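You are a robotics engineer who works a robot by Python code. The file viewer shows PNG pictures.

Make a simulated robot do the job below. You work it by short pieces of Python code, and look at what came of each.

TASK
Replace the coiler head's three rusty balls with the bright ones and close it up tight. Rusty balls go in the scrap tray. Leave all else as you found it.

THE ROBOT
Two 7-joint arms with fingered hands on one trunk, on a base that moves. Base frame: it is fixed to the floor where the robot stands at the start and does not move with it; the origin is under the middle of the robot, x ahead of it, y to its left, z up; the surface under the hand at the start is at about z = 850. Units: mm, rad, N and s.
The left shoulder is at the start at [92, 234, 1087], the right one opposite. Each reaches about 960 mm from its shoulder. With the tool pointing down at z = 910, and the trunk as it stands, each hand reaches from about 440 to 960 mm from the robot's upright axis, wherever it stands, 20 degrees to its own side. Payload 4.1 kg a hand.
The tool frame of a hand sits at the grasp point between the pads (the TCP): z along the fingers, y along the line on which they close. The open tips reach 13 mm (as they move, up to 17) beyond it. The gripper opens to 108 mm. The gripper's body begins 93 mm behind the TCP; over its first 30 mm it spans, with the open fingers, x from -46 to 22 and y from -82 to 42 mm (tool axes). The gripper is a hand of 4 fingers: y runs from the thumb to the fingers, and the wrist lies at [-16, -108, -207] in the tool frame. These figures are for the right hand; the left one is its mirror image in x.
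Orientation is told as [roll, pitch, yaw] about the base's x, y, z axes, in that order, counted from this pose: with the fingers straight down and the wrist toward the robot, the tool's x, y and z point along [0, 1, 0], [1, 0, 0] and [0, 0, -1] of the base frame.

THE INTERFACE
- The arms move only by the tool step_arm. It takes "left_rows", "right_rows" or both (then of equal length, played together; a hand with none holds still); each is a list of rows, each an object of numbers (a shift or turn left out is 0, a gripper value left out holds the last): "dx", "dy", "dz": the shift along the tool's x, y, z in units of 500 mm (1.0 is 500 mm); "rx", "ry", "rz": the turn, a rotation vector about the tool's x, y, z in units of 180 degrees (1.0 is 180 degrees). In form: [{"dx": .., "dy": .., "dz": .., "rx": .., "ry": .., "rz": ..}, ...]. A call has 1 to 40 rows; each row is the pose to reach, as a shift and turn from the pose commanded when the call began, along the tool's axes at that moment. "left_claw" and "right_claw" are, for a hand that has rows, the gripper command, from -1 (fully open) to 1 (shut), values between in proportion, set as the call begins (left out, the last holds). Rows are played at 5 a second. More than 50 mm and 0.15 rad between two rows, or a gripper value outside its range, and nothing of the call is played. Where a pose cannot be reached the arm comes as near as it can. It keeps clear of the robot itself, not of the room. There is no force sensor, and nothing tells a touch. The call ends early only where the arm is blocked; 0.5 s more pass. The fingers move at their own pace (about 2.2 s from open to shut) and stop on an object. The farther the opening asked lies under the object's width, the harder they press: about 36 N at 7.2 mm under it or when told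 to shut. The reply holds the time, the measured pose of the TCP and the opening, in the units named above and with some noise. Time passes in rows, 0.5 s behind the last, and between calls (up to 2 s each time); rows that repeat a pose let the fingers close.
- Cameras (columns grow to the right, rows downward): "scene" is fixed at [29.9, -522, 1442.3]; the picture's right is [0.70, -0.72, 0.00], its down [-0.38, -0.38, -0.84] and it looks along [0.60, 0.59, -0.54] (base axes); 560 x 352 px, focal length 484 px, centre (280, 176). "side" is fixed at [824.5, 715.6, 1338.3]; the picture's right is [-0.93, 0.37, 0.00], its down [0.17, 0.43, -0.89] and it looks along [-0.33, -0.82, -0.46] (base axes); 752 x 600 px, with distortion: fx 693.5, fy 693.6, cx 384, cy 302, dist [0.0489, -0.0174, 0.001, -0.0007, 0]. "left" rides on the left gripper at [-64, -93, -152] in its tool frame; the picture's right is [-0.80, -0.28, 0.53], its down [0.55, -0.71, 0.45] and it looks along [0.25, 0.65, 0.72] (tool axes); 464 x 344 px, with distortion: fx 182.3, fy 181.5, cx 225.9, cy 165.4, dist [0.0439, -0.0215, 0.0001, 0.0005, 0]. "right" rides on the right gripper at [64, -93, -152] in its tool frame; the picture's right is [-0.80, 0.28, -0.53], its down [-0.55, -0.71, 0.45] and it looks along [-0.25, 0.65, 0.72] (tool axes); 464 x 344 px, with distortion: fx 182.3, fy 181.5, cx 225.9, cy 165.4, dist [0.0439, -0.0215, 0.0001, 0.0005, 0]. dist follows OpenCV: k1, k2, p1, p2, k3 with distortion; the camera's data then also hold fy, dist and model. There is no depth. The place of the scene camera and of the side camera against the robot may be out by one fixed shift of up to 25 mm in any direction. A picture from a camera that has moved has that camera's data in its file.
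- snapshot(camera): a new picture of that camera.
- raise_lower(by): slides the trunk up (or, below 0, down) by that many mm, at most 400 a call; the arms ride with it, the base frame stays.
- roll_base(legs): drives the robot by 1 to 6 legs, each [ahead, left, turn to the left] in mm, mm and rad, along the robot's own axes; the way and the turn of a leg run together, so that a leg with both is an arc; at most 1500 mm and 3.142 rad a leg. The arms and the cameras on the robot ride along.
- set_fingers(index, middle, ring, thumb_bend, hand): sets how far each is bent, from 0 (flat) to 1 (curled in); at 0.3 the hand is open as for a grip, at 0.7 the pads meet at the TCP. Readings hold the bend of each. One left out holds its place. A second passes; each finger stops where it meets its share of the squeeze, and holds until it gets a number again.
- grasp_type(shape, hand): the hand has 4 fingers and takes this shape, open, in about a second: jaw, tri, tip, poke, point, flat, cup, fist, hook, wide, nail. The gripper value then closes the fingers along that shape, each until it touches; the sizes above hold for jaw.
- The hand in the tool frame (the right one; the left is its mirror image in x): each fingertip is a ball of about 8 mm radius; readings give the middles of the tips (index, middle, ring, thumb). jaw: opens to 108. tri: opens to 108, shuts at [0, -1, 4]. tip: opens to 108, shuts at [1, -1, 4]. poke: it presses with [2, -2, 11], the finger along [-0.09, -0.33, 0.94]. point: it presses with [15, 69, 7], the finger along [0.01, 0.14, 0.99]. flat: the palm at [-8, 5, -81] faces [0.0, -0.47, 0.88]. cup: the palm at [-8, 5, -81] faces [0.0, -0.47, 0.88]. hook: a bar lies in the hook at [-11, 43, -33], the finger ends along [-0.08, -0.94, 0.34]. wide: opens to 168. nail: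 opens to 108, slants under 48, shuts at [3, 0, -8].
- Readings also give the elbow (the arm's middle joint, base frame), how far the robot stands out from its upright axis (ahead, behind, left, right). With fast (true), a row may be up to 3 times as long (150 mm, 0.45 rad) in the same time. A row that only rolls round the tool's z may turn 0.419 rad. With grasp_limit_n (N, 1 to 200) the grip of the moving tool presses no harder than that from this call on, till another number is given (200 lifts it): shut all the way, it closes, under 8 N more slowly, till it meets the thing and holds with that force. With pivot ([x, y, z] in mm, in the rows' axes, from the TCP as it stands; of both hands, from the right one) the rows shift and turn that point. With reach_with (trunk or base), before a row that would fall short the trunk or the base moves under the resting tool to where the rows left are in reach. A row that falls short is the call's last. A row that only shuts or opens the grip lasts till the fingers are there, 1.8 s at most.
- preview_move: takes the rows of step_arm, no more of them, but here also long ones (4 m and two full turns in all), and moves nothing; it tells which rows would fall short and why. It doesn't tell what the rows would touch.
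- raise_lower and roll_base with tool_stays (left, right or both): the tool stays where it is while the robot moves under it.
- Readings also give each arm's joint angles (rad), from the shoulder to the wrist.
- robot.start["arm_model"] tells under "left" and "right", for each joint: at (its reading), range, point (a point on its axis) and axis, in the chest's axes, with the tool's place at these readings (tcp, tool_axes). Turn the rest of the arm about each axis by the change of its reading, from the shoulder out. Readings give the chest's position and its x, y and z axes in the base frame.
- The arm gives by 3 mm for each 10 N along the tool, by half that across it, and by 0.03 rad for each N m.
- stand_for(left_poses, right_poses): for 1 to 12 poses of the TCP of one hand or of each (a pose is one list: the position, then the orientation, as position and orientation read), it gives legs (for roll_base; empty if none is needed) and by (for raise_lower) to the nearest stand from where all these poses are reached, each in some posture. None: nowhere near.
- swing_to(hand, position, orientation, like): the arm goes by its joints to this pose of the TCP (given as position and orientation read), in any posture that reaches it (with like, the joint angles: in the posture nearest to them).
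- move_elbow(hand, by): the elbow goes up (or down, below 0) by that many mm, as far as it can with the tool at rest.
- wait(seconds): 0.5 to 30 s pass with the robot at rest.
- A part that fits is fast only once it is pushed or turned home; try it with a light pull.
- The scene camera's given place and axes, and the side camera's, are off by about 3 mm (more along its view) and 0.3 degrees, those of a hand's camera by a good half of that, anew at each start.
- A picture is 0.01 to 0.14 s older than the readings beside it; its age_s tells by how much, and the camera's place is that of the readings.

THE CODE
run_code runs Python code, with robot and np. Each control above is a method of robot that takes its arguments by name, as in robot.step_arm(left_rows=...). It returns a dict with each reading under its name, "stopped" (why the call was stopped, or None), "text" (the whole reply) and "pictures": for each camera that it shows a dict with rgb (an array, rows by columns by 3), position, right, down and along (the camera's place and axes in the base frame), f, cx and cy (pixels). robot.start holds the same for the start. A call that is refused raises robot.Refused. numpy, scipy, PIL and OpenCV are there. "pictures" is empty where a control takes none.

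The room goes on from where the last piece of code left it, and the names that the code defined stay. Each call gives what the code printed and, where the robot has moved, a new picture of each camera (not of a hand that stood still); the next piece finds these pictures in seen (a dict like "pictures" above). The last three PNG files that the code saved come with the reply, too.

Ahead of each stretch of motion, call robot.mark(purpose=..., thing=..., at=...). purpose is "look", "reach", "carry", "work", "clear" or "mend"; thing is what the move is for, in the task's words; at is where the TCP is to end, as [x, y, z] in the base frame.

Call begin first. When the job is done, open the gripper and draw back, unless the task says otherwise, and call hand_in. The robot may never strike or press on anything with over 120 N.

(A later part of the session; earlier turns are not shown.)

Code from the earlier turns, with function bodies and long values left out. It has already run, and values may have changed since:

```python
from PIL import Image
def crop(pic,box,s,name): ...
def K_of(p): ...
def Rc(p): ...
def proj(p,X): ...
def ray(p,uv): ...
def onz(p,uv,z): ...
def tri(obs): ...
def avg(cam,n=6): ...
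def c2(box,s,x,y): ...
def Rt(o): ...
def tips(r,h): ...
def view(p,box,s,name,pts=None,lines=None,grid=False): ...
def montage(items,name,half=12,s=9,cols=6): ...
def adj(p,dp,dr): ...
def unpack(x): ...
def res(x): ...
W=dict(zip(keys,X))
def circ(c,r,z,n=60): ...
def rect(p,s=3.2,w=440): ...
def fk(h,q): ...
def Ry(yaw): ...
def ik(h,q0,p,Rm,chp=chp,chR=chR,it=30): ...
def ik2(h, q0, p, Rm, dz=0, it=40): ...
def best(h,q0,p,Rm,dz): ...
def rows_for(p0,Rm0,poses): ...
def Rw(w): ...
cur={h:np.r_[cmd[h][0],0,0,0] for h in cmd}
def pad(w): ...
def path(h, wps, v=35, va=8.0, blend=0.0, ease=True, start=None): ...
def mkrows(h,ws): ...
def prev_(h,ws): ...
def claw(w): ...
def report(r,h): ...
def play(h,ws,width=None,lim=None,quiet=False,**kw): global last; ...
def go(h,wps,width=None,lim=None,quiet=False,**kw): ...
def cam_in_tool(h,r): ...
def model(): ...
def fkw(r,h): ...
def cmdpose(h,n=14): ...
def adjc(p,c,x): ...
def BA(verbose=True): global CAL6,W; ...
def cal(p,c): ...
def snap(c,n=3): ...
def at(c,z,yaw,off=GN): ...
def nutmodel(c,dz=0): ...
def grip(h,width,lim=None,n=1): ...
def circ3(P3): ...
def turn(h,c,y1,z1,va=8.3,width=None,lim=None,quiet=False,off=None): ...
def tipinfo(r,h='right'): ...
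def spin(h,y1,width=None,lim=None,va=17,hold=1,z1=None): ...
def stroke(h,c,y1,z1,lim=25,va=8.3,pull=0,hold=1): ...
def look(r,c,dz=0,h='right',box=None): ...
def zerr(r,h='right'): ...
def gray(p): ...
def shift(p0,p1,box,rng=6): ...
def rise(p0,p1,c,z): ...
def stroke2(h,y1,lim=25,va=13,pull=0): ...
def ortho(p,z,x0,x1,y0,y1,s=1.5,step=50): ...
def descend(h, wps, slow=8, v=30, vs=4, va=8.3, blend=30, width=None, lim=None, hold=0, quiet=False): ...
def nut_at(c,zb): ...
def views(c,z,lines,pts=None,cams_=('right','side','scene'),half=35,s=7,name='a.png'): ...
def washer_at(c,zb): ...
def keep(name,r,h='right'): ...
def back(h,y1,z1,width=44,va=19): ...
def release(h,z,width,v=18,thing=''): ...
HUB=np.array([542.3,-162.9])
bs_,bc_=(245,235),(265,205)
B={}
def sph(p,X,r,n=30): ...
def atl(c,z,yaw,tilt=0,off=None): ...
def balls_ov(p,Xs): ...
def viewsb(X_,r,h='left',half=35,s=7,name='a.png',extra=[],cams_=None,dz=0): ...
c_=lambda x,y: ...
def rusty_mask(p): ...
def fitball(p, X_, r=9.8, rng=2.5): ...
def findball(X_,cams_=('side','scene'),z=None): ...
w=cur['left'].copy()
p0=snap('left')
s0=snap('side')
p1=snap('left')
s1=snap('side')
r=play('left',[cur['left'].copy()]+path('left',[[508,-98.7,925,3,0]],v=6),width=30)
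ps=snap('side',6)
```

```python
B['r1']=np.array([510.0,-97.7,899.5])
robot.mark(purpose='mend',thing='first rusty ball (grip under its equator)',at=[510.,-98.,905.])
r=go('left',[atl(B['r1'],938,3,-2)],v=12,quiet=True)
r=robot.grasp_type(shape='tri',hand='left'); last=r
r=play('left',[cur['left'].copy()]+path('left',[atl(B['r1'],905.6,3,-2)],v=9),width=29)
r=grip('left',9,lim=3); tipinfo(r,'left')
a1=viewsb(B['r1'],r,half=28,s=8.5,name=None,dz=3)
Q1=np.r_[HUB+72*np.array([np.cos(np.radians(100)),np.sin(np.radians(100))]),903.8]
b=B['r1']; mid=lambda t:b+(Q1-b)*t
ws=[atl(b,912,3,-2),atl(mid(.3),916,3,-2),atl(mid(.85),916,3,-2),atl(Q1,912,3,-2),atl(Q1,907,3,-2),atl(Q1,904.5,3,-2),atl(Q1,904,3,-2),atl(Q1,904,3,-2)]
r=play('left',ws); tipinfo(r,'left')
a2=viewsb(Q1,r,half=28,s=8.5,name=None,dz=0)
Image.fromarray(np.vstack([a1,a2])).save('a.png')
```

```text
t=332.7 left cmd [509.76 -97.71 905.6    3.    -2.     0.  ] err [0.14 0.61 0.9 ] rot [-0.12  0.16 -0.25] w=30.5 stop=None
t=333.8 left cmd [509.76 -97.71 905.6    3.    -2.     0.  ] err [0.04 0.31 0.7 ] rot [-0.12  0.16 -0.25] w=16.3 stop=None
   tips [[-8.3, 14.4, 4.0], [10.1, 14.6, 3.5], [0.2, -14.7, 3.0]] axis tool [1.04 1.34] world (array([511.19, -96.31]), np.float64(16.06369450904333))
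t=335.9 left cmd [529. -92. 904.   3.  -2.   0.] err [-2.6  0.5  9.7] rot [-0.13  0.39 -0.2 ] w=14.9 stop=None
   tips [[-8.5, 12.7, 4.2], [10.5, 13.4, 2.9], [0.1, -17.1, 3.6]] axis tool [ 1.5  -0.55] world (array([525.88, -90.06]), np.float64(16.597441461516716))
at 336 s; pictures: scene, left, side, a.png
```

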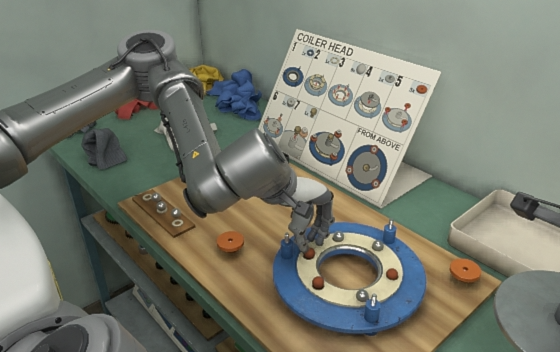

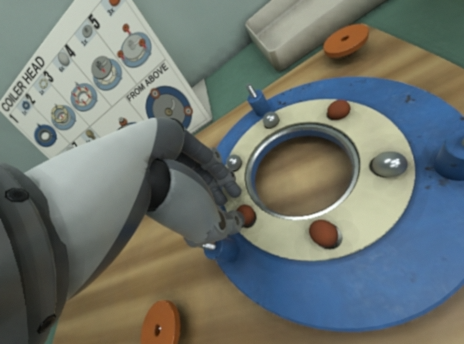

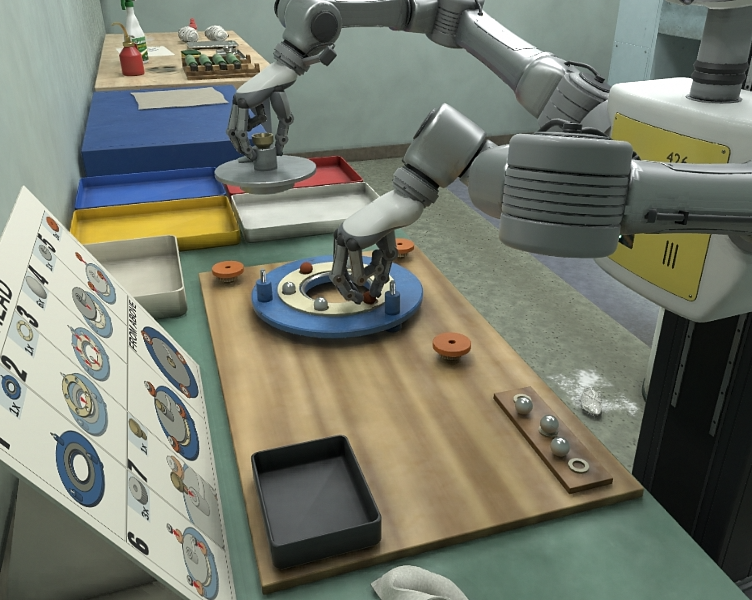

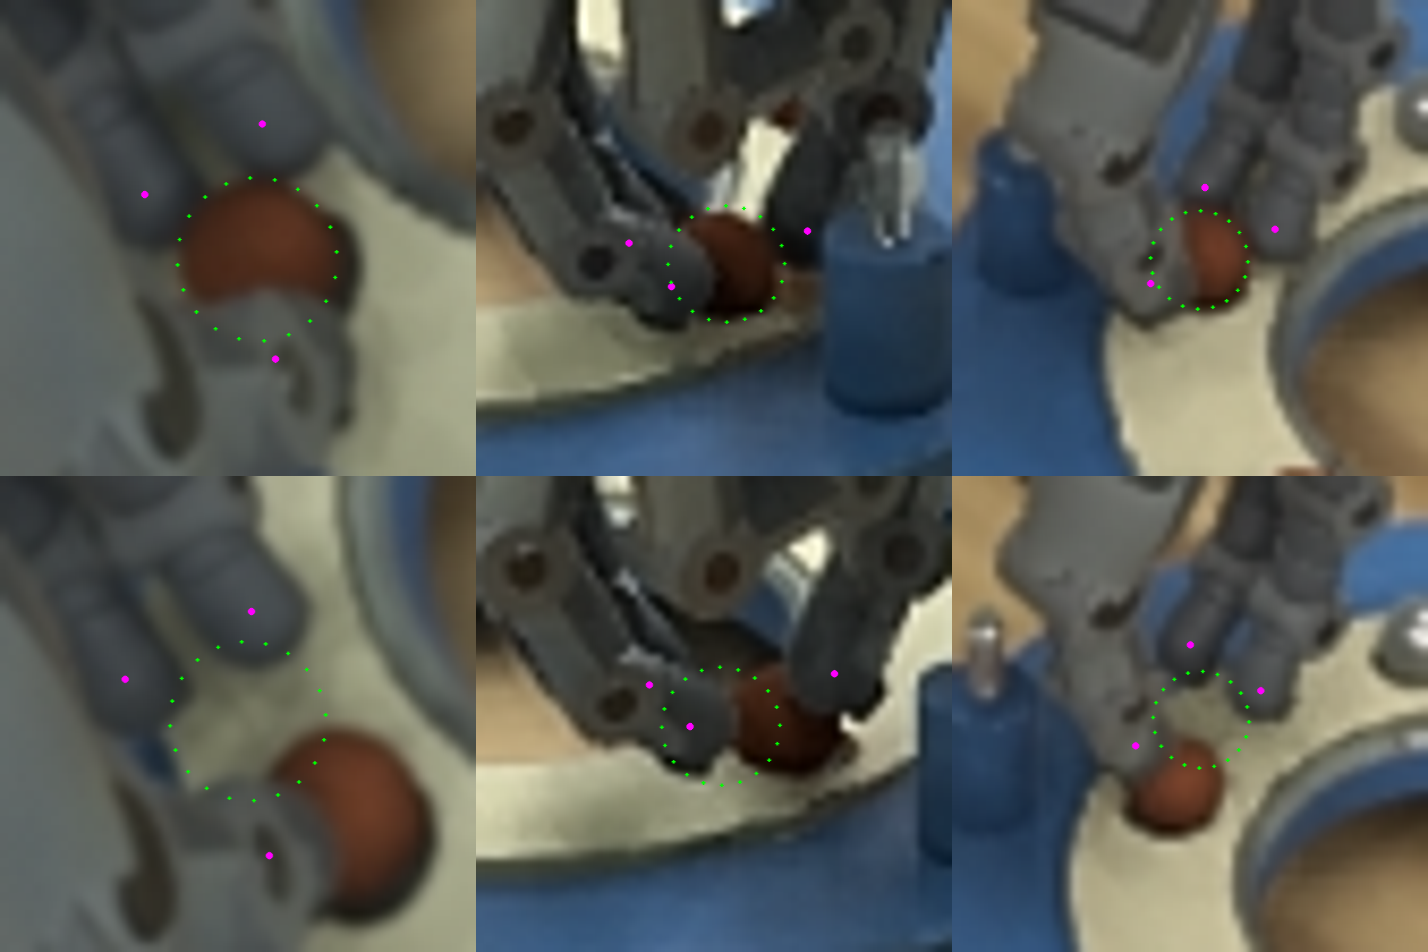

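```python
robot.mark(purpose='mend',thing='first rusty ball (missed; lift off it)',at=[528.,-92.,935.])
w=cur['left'].copy(); w[0]-=2; w[2]=935
r=go('left',[w],v=9); tipinfo(r,'left')
ps=snap('side',5); pc=snap('scene',5); pl=snap('left',4)
Lc=[circ(HUB,88,894,120),circ(HUB,55,894,80)]
view(ps,(245,235,430,345),7,'a.png',lines=Lc); view(pc,(265,205,435,340),7,'b.png',lines=Lc); view(pl,(200,70,464,320),5,'c.png',lines=Lc);
```

```text
t=338.0 left cmd [527. -92. 935.   3.  -2.   0.] err [-0.3 -0.5 -0.8] rot [0.11 0.12 0.1 ] w=9.1 stop=None
   tips [[-8.3, 11.2, 4.8], [9.6, 11.6, 3.3], [0.4, -11.7, 3.4]] axis tool [0.87 1.58] world (array([528.35, -91.56]), np.float64(13.291586174180026))
at 338 s; pictures: scene, left, side, a.png, b.png, c.png
```

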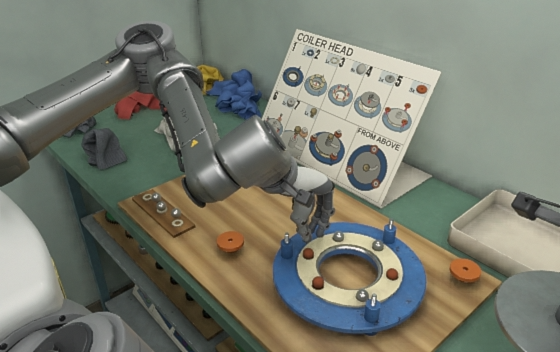

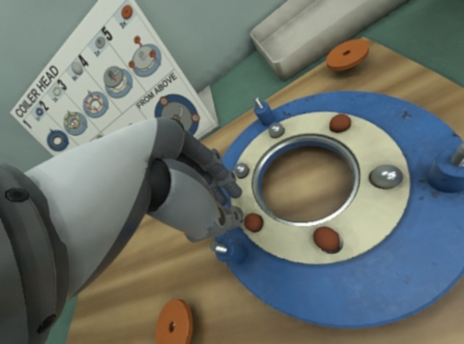

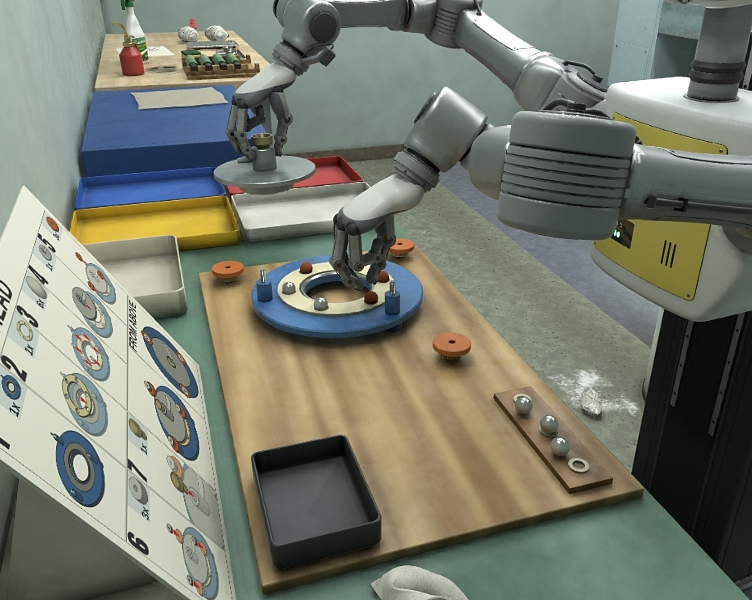

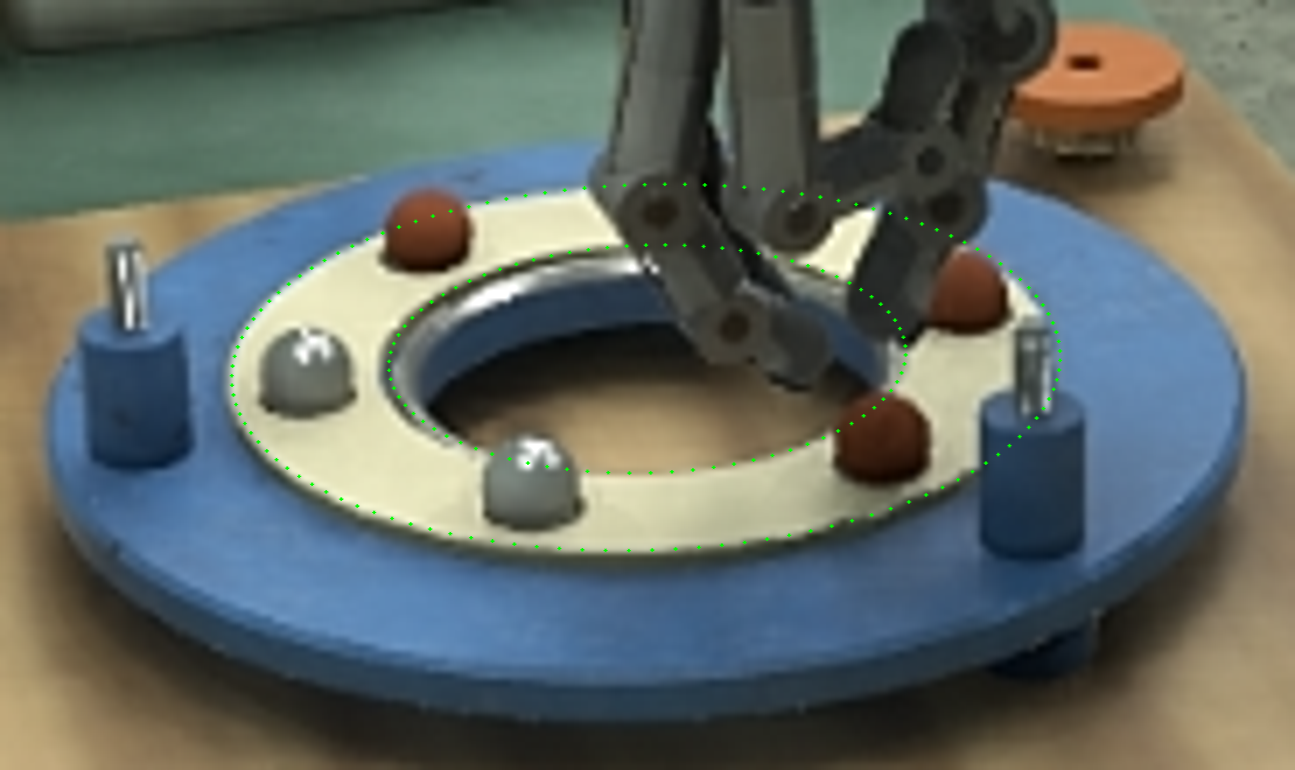

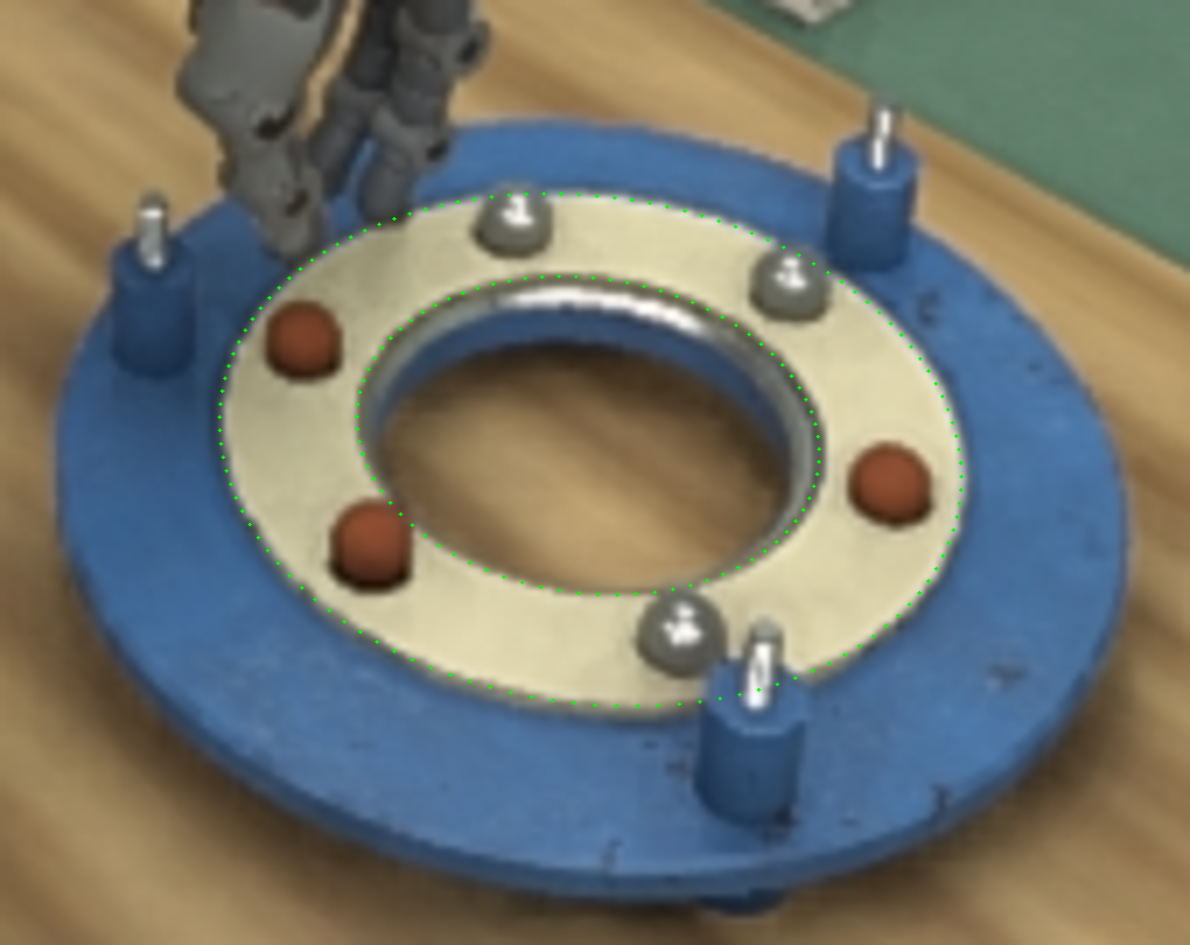

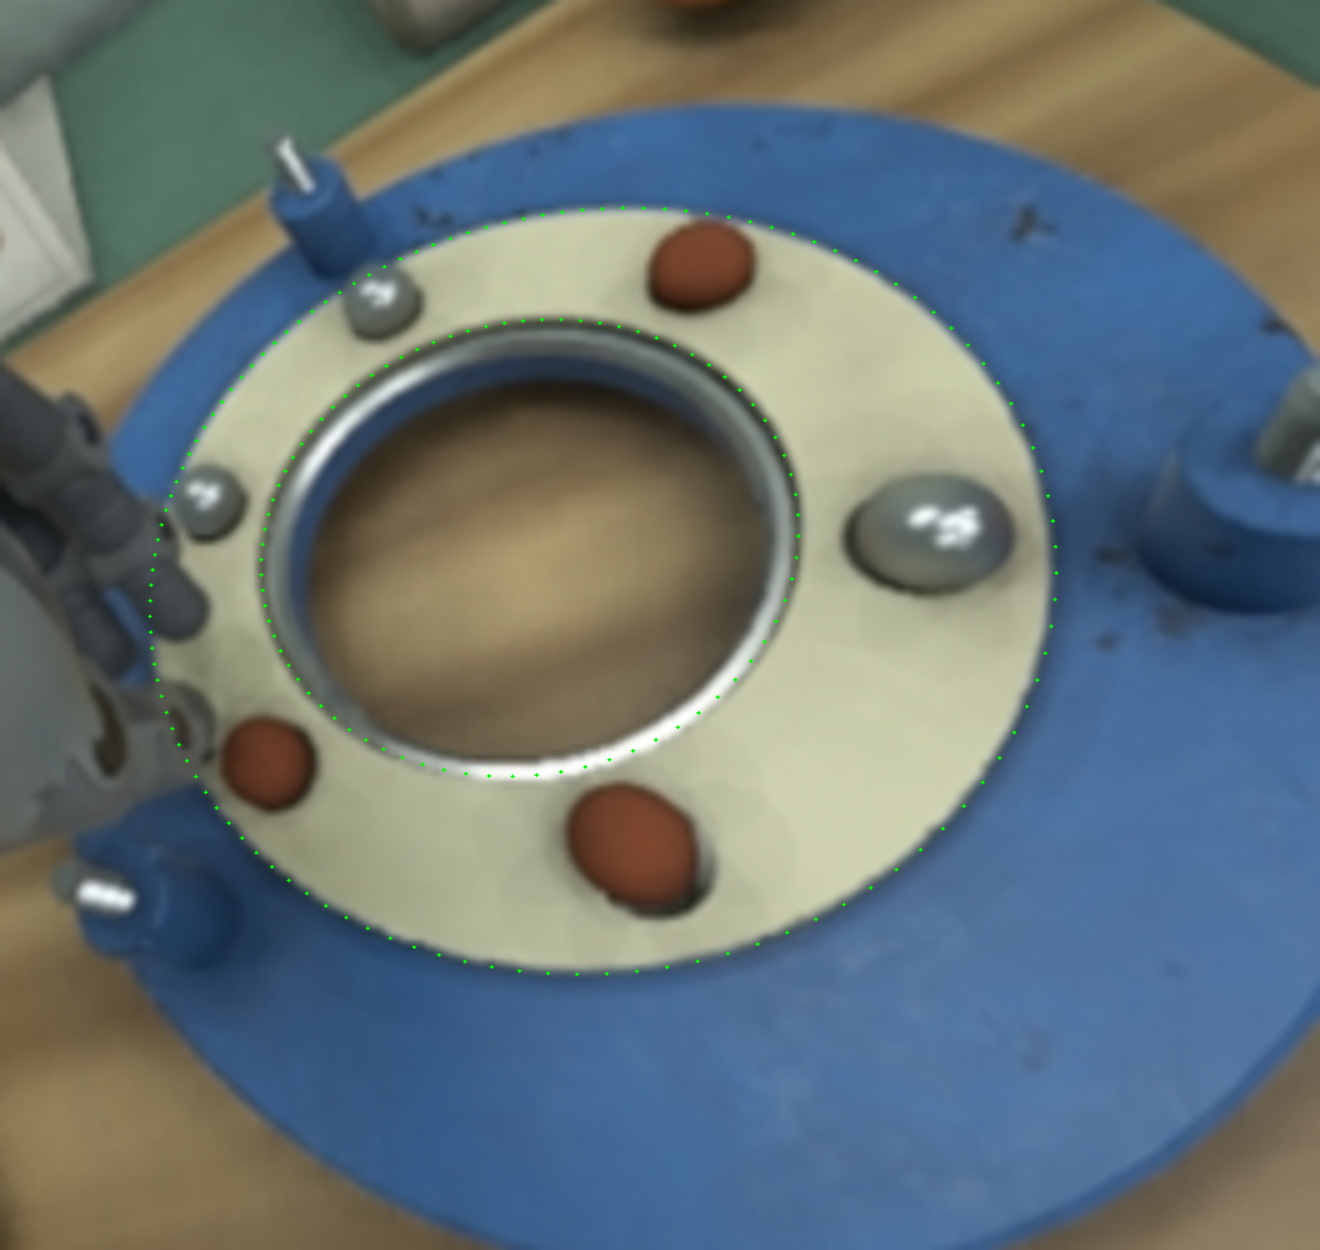

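```python
for k,(a_,b_) in {'r1':((882,437),(303,339)),'r2':((963,290),(371,542)),'r3':((428,230),(889,483)),'g1':((531,479),(514,221)),'g2':((307,371),(791,284)),'g3':(None,(682,632))}.items():
    if a_:
        X_,res_=tri([(ps,c2(bs_,7,*a_)),(pc,c2(bc_,7,*b_))])
    else: X_=onz(pc,c2(bc_,7,*b_),899.6)
    B[k]=X_; d=X_[:2]-HUB; print(k,X_,np.linalg.norm(d).round(1),np.degrees(np.arctan2(d[1],d[0])).round(1))
print(findball(B['r1'],('left','scene'),899.6))
GB=np.array([0.6,0.3]); b=B['r1'].copy()
robot.mark(purpose='mend',thing='first rusty ball (grip under its equator)',at=[float(b[0]),float(b[1]),906.])
r=play('left',path('left',[atl(b,926,3,-2),atl(b,905.8,3,-2)],v=9,blend=6),width=29,lim=5)
r=grip('left',0,lim=5); tipinfo(r,'left')
a1=viewsb(b,r,half=28,s=8.5,dz=3)
```

```text
r1 [513.63 -97.5  899.53] 71.4 113.7
r2 [ 472.69 -155.    899.99] 70.1 173.5
r3 [ 571.26 -228.7   899.62] 71.9 -66.2
g1 [ 585.36 -106.28  899.48] 71.1 52.7
g2 [ 614.31 -171.26  899.16] 72.5 -6.6
g3 [ 499.74 -222.08  899.6 ] 72.9 -125.7
[array([512.29, -98.15, 899.6 ]), array([512.62, -98.4 , 899.6 ])]
t=339.7 left cmd [513.12 -98.13 905.8    3.    -2.     0.  ] err [-1.22  0.33  1.7 ] rot [ 0.05  0.05 -0.02] w=28.6 stop=None
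t=341.0 left cmd [513.12 -98.13 905.8    3.    -2.     0.  ] err [-1.02  0.23  1.6 ] rot [0.11 0.12 0.16] w=10.9 stop=None
   tips [[-10.2, 11.1, 3.8], [10.2, 13.2, 4.1], [-0.1, -14.9, 2.9]] axis tool [1.19 0.56] world (array([512.71, -96.66]), np.float64(15.527075114170849))
at 341 s; pictures: scene, left, side, a.png
```

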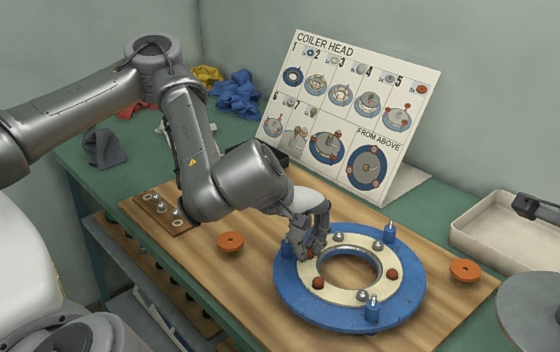

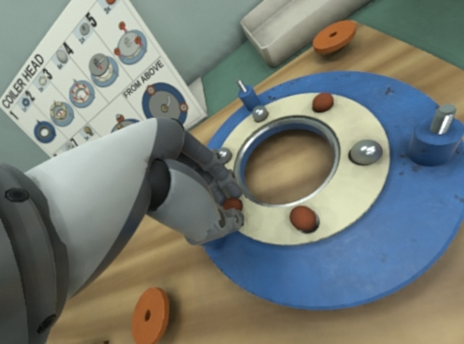

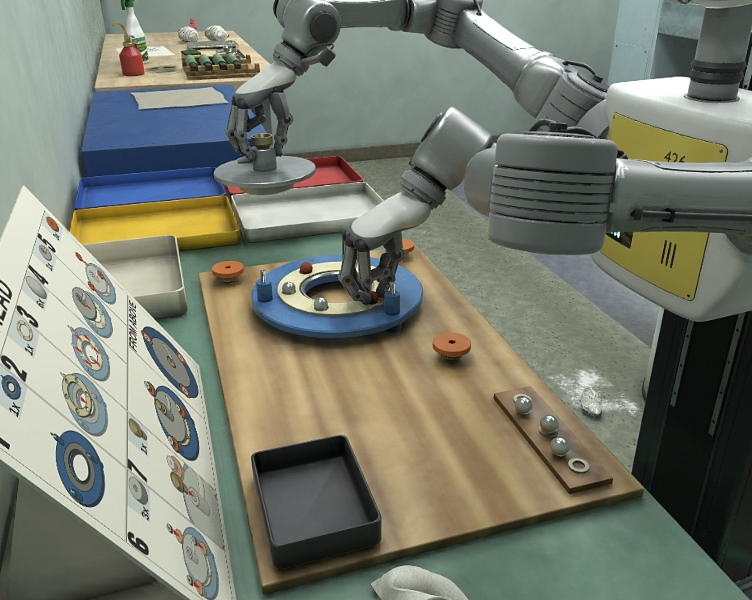

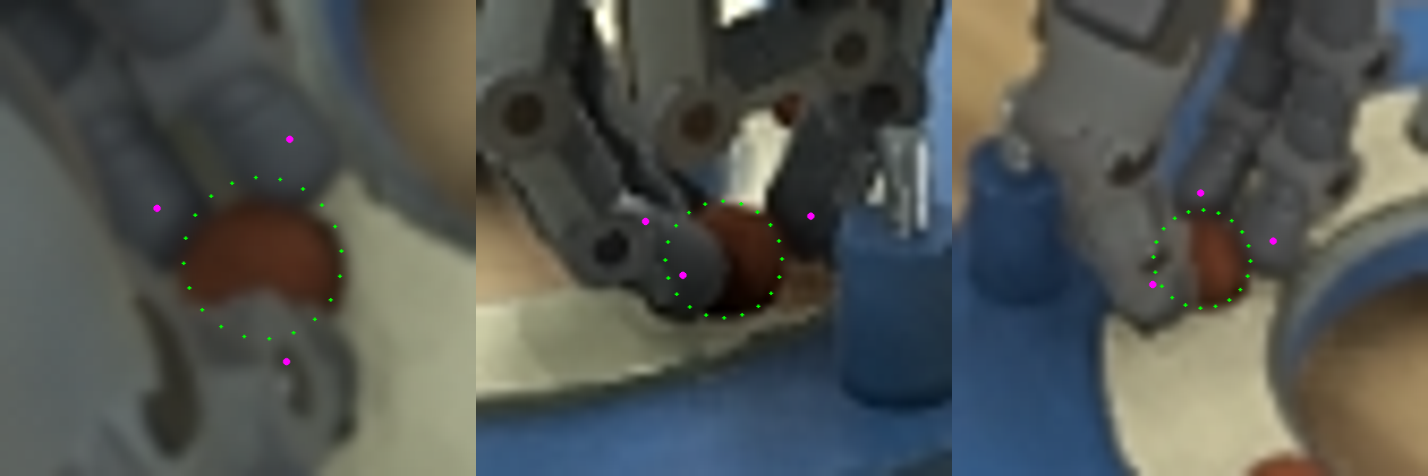

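```python
def oncage(ang): return np.r_[HUB+[0.5,0]+71.5*np.array([np.cos(np.radians(ang)),np.sin(np.radians(ang))]),903.8]
def hop(b,Q,yaw,zp=904.8):
    mid=lambda t:b+(Q-b)*t
    return [atl(b,914,yaw,-2),atl(mid(.3),918.5,yaw,-2),atl(mid(.9),918.5,yaw,-2),atl(Q,913,yaw,-2),atl(Q,908.5,yaw,-2),atl(Q,906,yaw,-2),atl(Q,zp,yaw,-2),atl(Q,zp,yaw,-2)]
Q1=oncage(94)
r=play('left',hop(b,Q1,3),lim=4); tipinfo(r,'left')
viewsb(Q1,r,half=28,s=8.5);
```

```text
t=343.1 left cmd [537.3 -92.2 904.8   3.   -2.    0. ] err [0.7 0.8 0.1] rot [ 0.17 -0.05  0.04] w=8.5 stop=None
   tips [[-10.2, 11.1, 3.8], [10.2, 13.2, 4.1], [0.7, -16.5, 4.4]] axis tool [ 1.28 -0.32] world (array([537.77, -90.11]), np.float64(16.178580426166683))
at 343 s; pictures: scene, left, side, a.png
```

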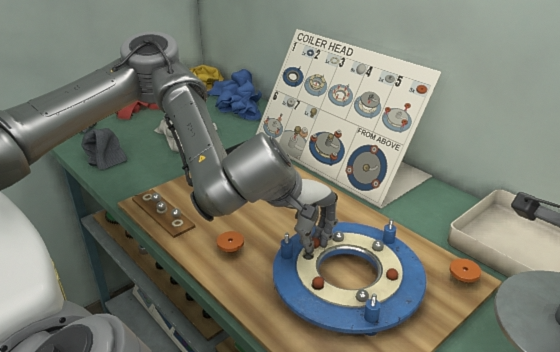

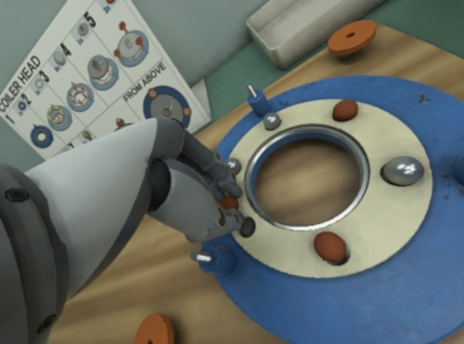

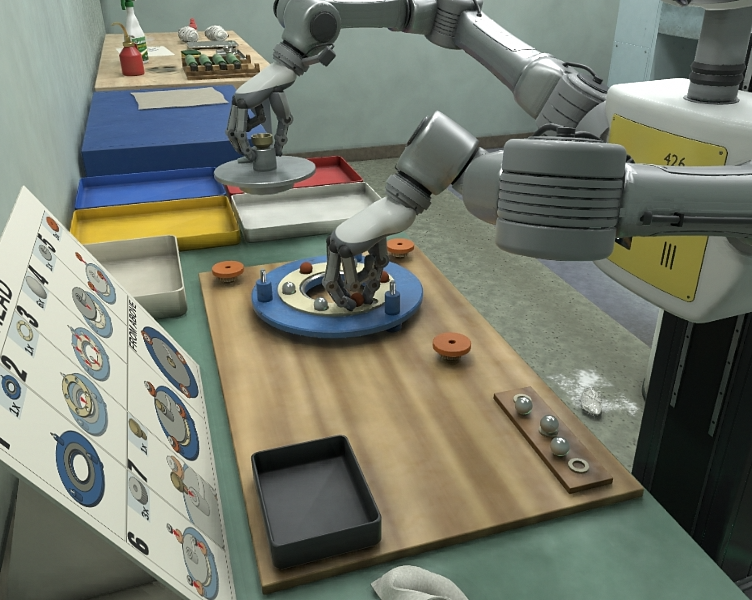

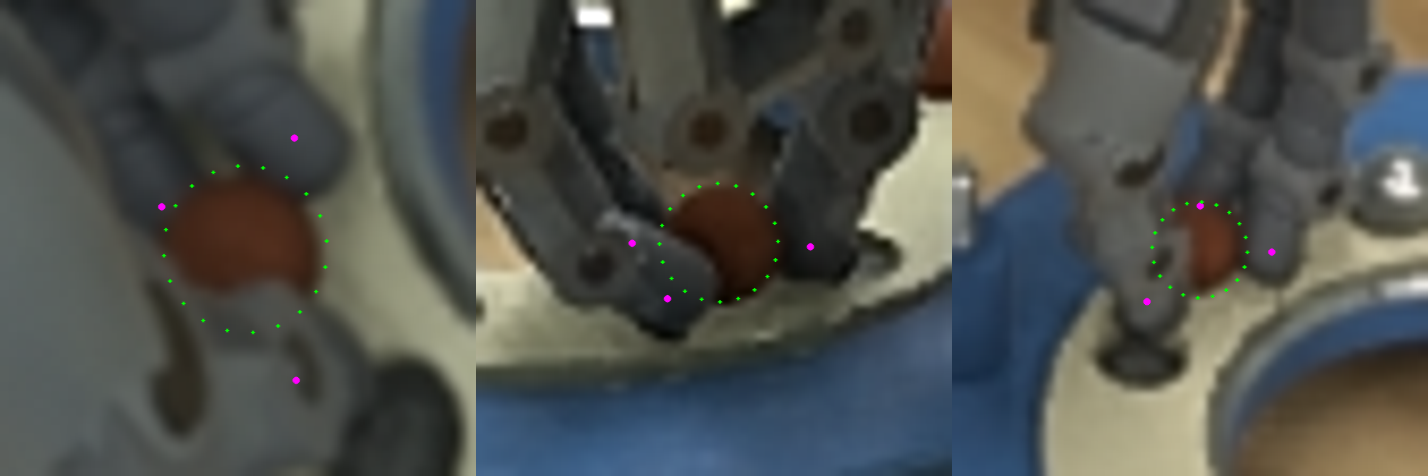

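```python
robot.mark(purpose='carry',thing='first rusty ball',at=[692.,205.,884.])
ws=[cur['left'].copy()]+path('left',[atl(Q1,918,3,-2)],v=5)
r=play('left',ws,width=8,lim=8); tipinfo(r,'left')
viewsb(Q1+[0,0,16],r,half=28,s=8.5);
print(findball(Q1+[0,0,16]))
```

```text
t=344.8 left cmd [537. -92. 918.   3.  -2.   0.] err [ 0.3 -0.4 -1.1] rot [0.17 0.12 0.16] w=7.7 stop=None
   tips [[-10.2, 10.6, 4.8], [9.2, 12.6, 4.6], [0.7, -16.5, 4.4]] axis tool [ 0.77 -0.73] world (array([536.68, -91.65]), np.float64(15.767908954281337))
(array([534.77, -90.63, 915.88]), array([0.3, 0.3]))
at 345 s; pictures: scene, left, side, a.png
```

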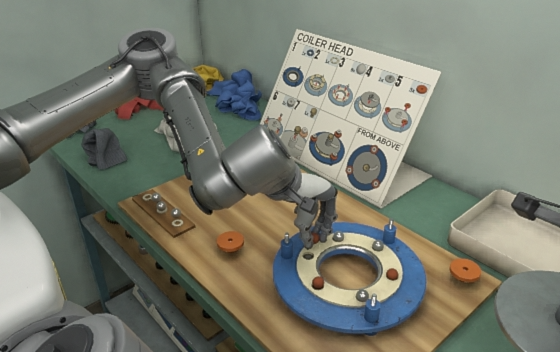

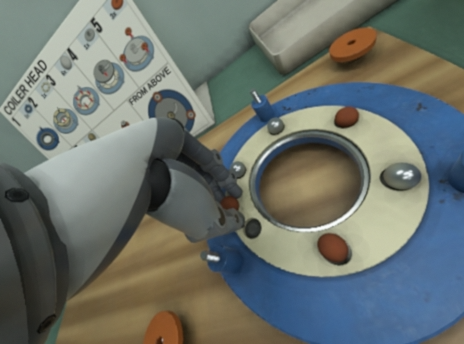

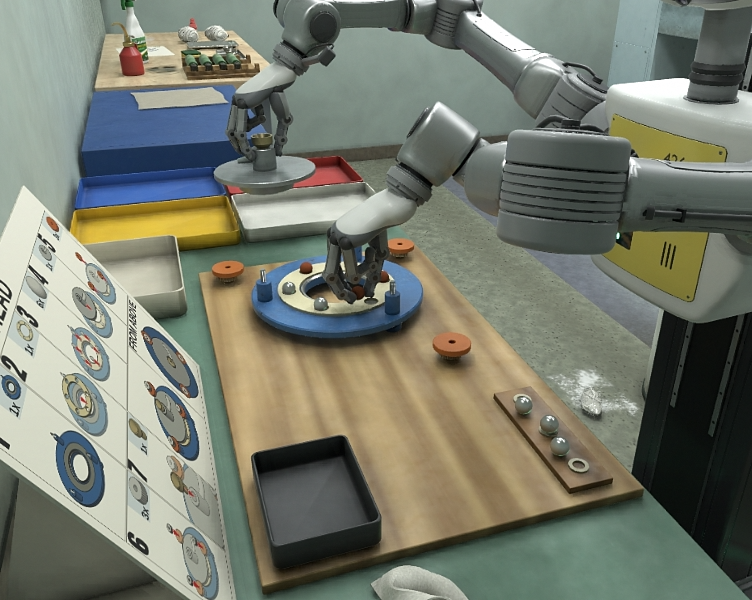

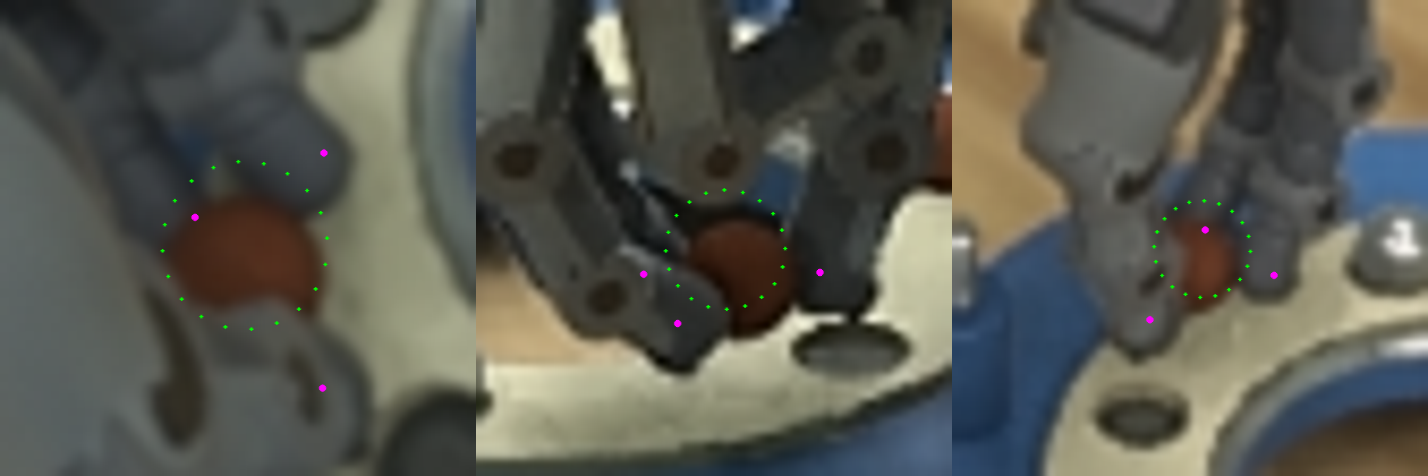

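```python
p0=snap('left',4); s0=snap('side',4)
r=robot.wait(seconds=1.5); report(r,'left'); tipinfo(r,'left')
p1=snap('left',4); s1=snap('side',4)
print(shift(p0,p1,(221,194,241,208),4),shift(s0,s1,(352,281,366,296),4))
print(findball(np.array([535,-90.6,916])))
Image.fromarray(np.vstack([np.hstack([view(p,(200,175,260,235),8,None) for p in(p0,p1)]),np.hstack([view(p,(328,258,388,318),8,None) for p in(s0,s1)])])).save('a.png')
```

```text
t=346.3 left cmd [537. -92. 918.   3.  -2.   0.] err [ 0.3 -0.5 -1.2] rot [0.17 0.12 0.16] w=9.7 stop=None
   tips [[-10.1, 9.6, 3.4], [10.0, 12.7, 4.2], [-0.5, -14.3, 3.2]] axis tool [1.6  0.42] world (array([537.75, -90.84]), np.float64(14.878168783101493))
(array([-0.38,  0.12]), 0.9481151700019836) (array([-0.38, -0.5 ]), 0.8976619839668274)
(array([538.12, -89.63, 915.41]), array([0.7, 0.7]))
at 346 s; pictures: scene, side, a.png
```

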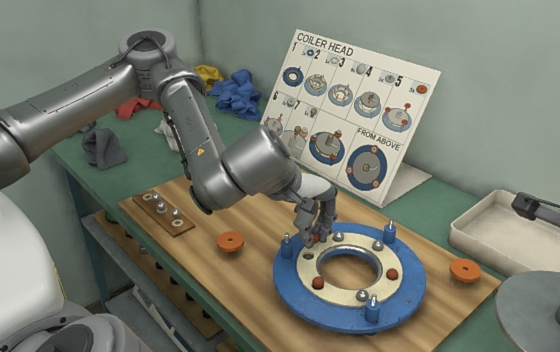

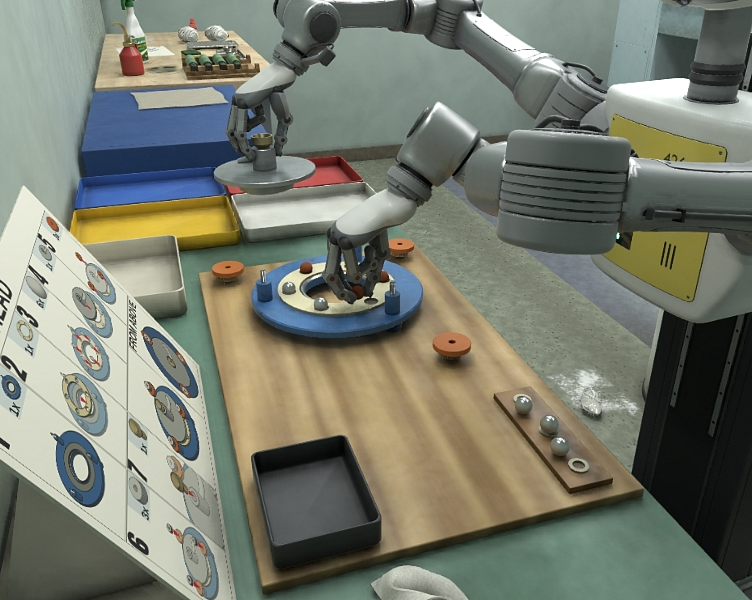

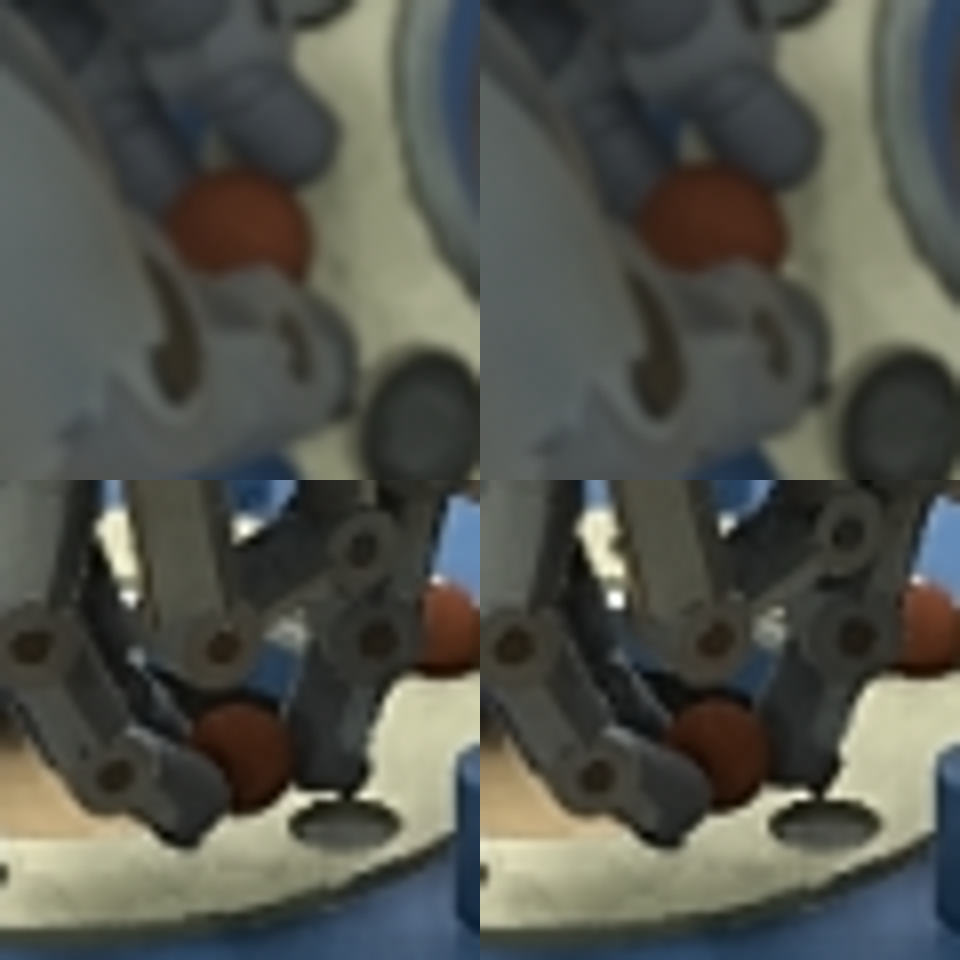

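```python
SCR=[np.array([690.,207.]),np.array([692.,260.]),np.array([691.,234.])]
s=SCR[0]
r=descend('left',[np.r_[cur['left'][:2],965,3,-2],atl(s,955,-3,-2),atl(s,878.5,-3,-2)],v=32,blend=35,slow=6,vs=4)
tipinfo(r,'left')
a1=viewsb(np.r_[s,878],r,half=45,s=5.3,name=None)
r=play('left',[cur['left'].copy()]*2,width=24)
a2=viewsb(np.r_[s,874],r,half=45,s=5.3,name=None)
Image.fromarray(np.vstack([a1,a2])).save('a.png')
for i in range(3): print(i,findball(W['ball%d'%i]),W['ball%d'%i])
```

```text
t=350.2 left cmd [689.43 206.43 878.5   -3.    -2.     0.  ] err [-0.03 -0.43  2.7 ] rot [-0.11  0.17 -0.1 ] w=8.5 stop=None
   tips [[-9.1, 10.0, 5.8], [10.0, 12.7, 4.2], [0.1, -14.8, 4.0]] axis tool [2.05 0.03] world (array([689.68, 208.  ]), np.float64(14.961369876288995))
t=351.9 left cmd [689.43 206.43 878.5   -3.    -2.     0.  ] err [-0.03 -0.53  2.7 ] rot [ 0.08  0.33 -0.09] w=26.2 stop=None
0 (array([435.13, 180.75, 879.09]), array([1.6, 1.6])) [436.35 187.37 881.35]
1 (array([428.39, 222.84, 879.01]), array([1.3, 1.3])) [428.9  225.64 881.45]
2 (array([438.8 , 256.9 , 877.47]), array([1.8, 1.8])) [439.49 262.67 880.72]
at 356 s; pictures: scene, left, side, a.png
```

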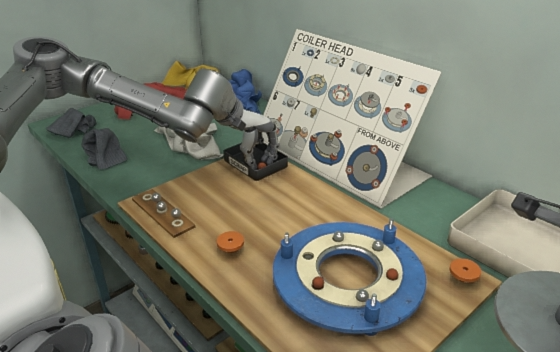

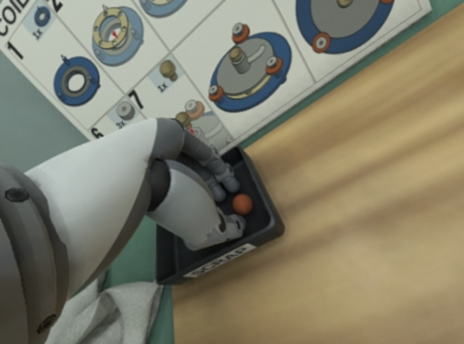

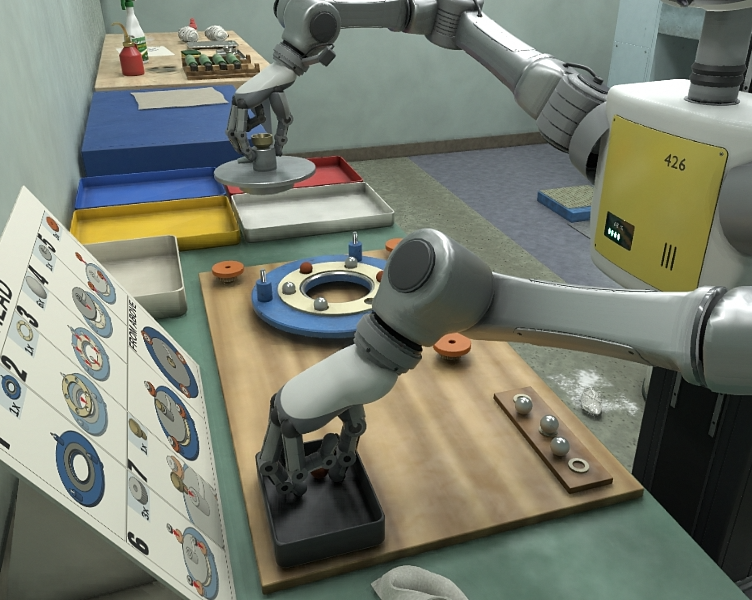

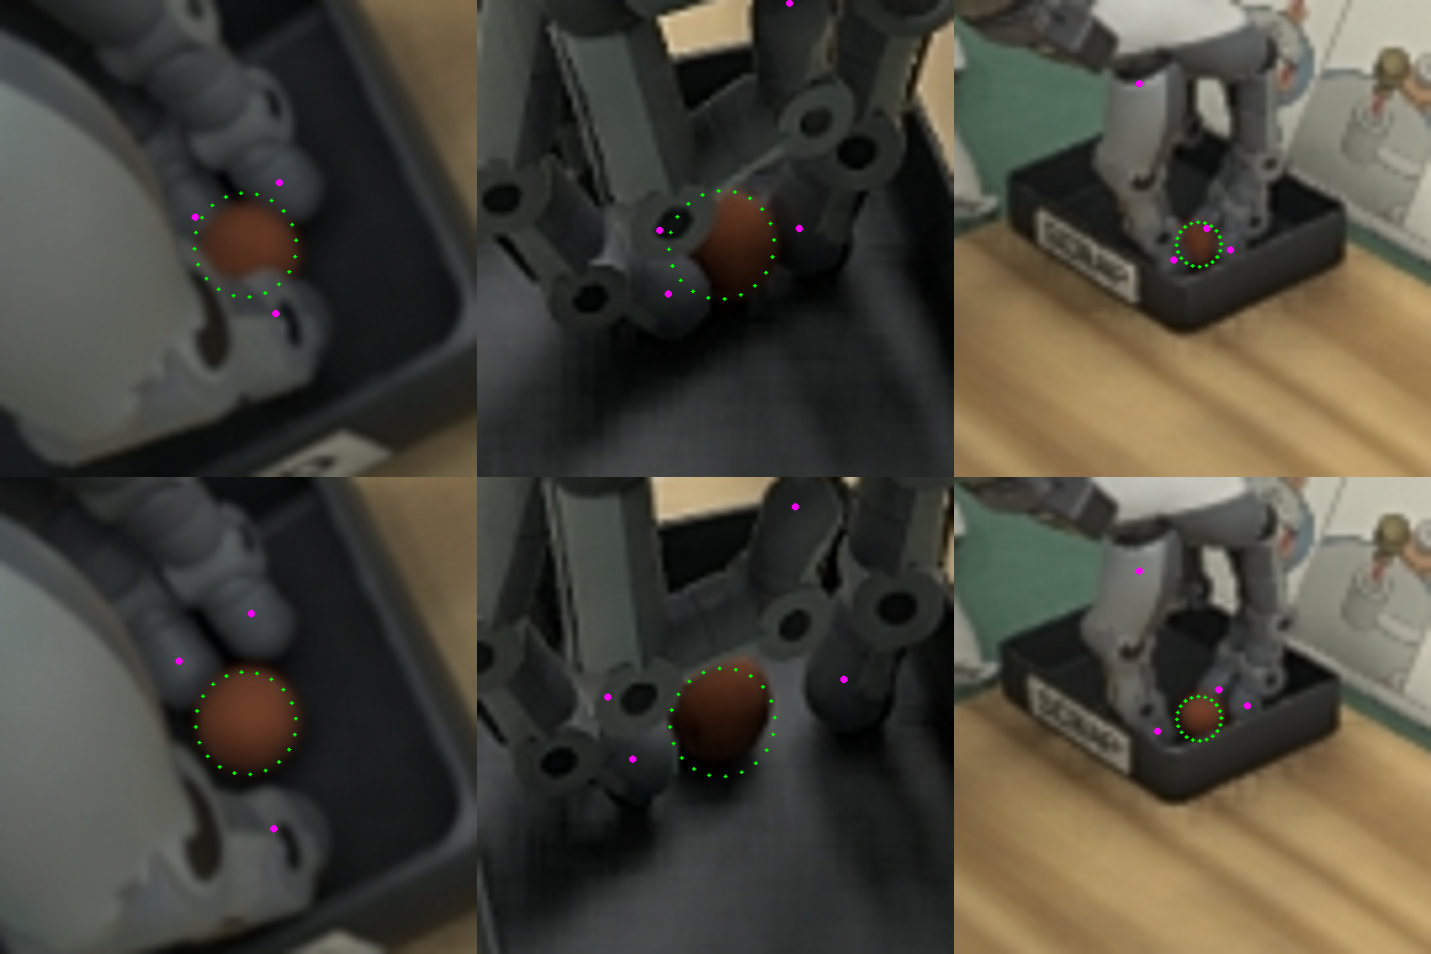

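```python
ps=snap('side',4); pc=snap('scene',4)
Xs=[W['ball%d'%i] for i in range(3)]
view(ps,(500,385,600,480),10,'a.png',lines=balls_ov(ps,Xs)); view(pc,(135,180,200,235),16,'b.png',lines=balls_ov(pc,Xs));
```

```text
at 360 s; pictures: a.png, b.png
```

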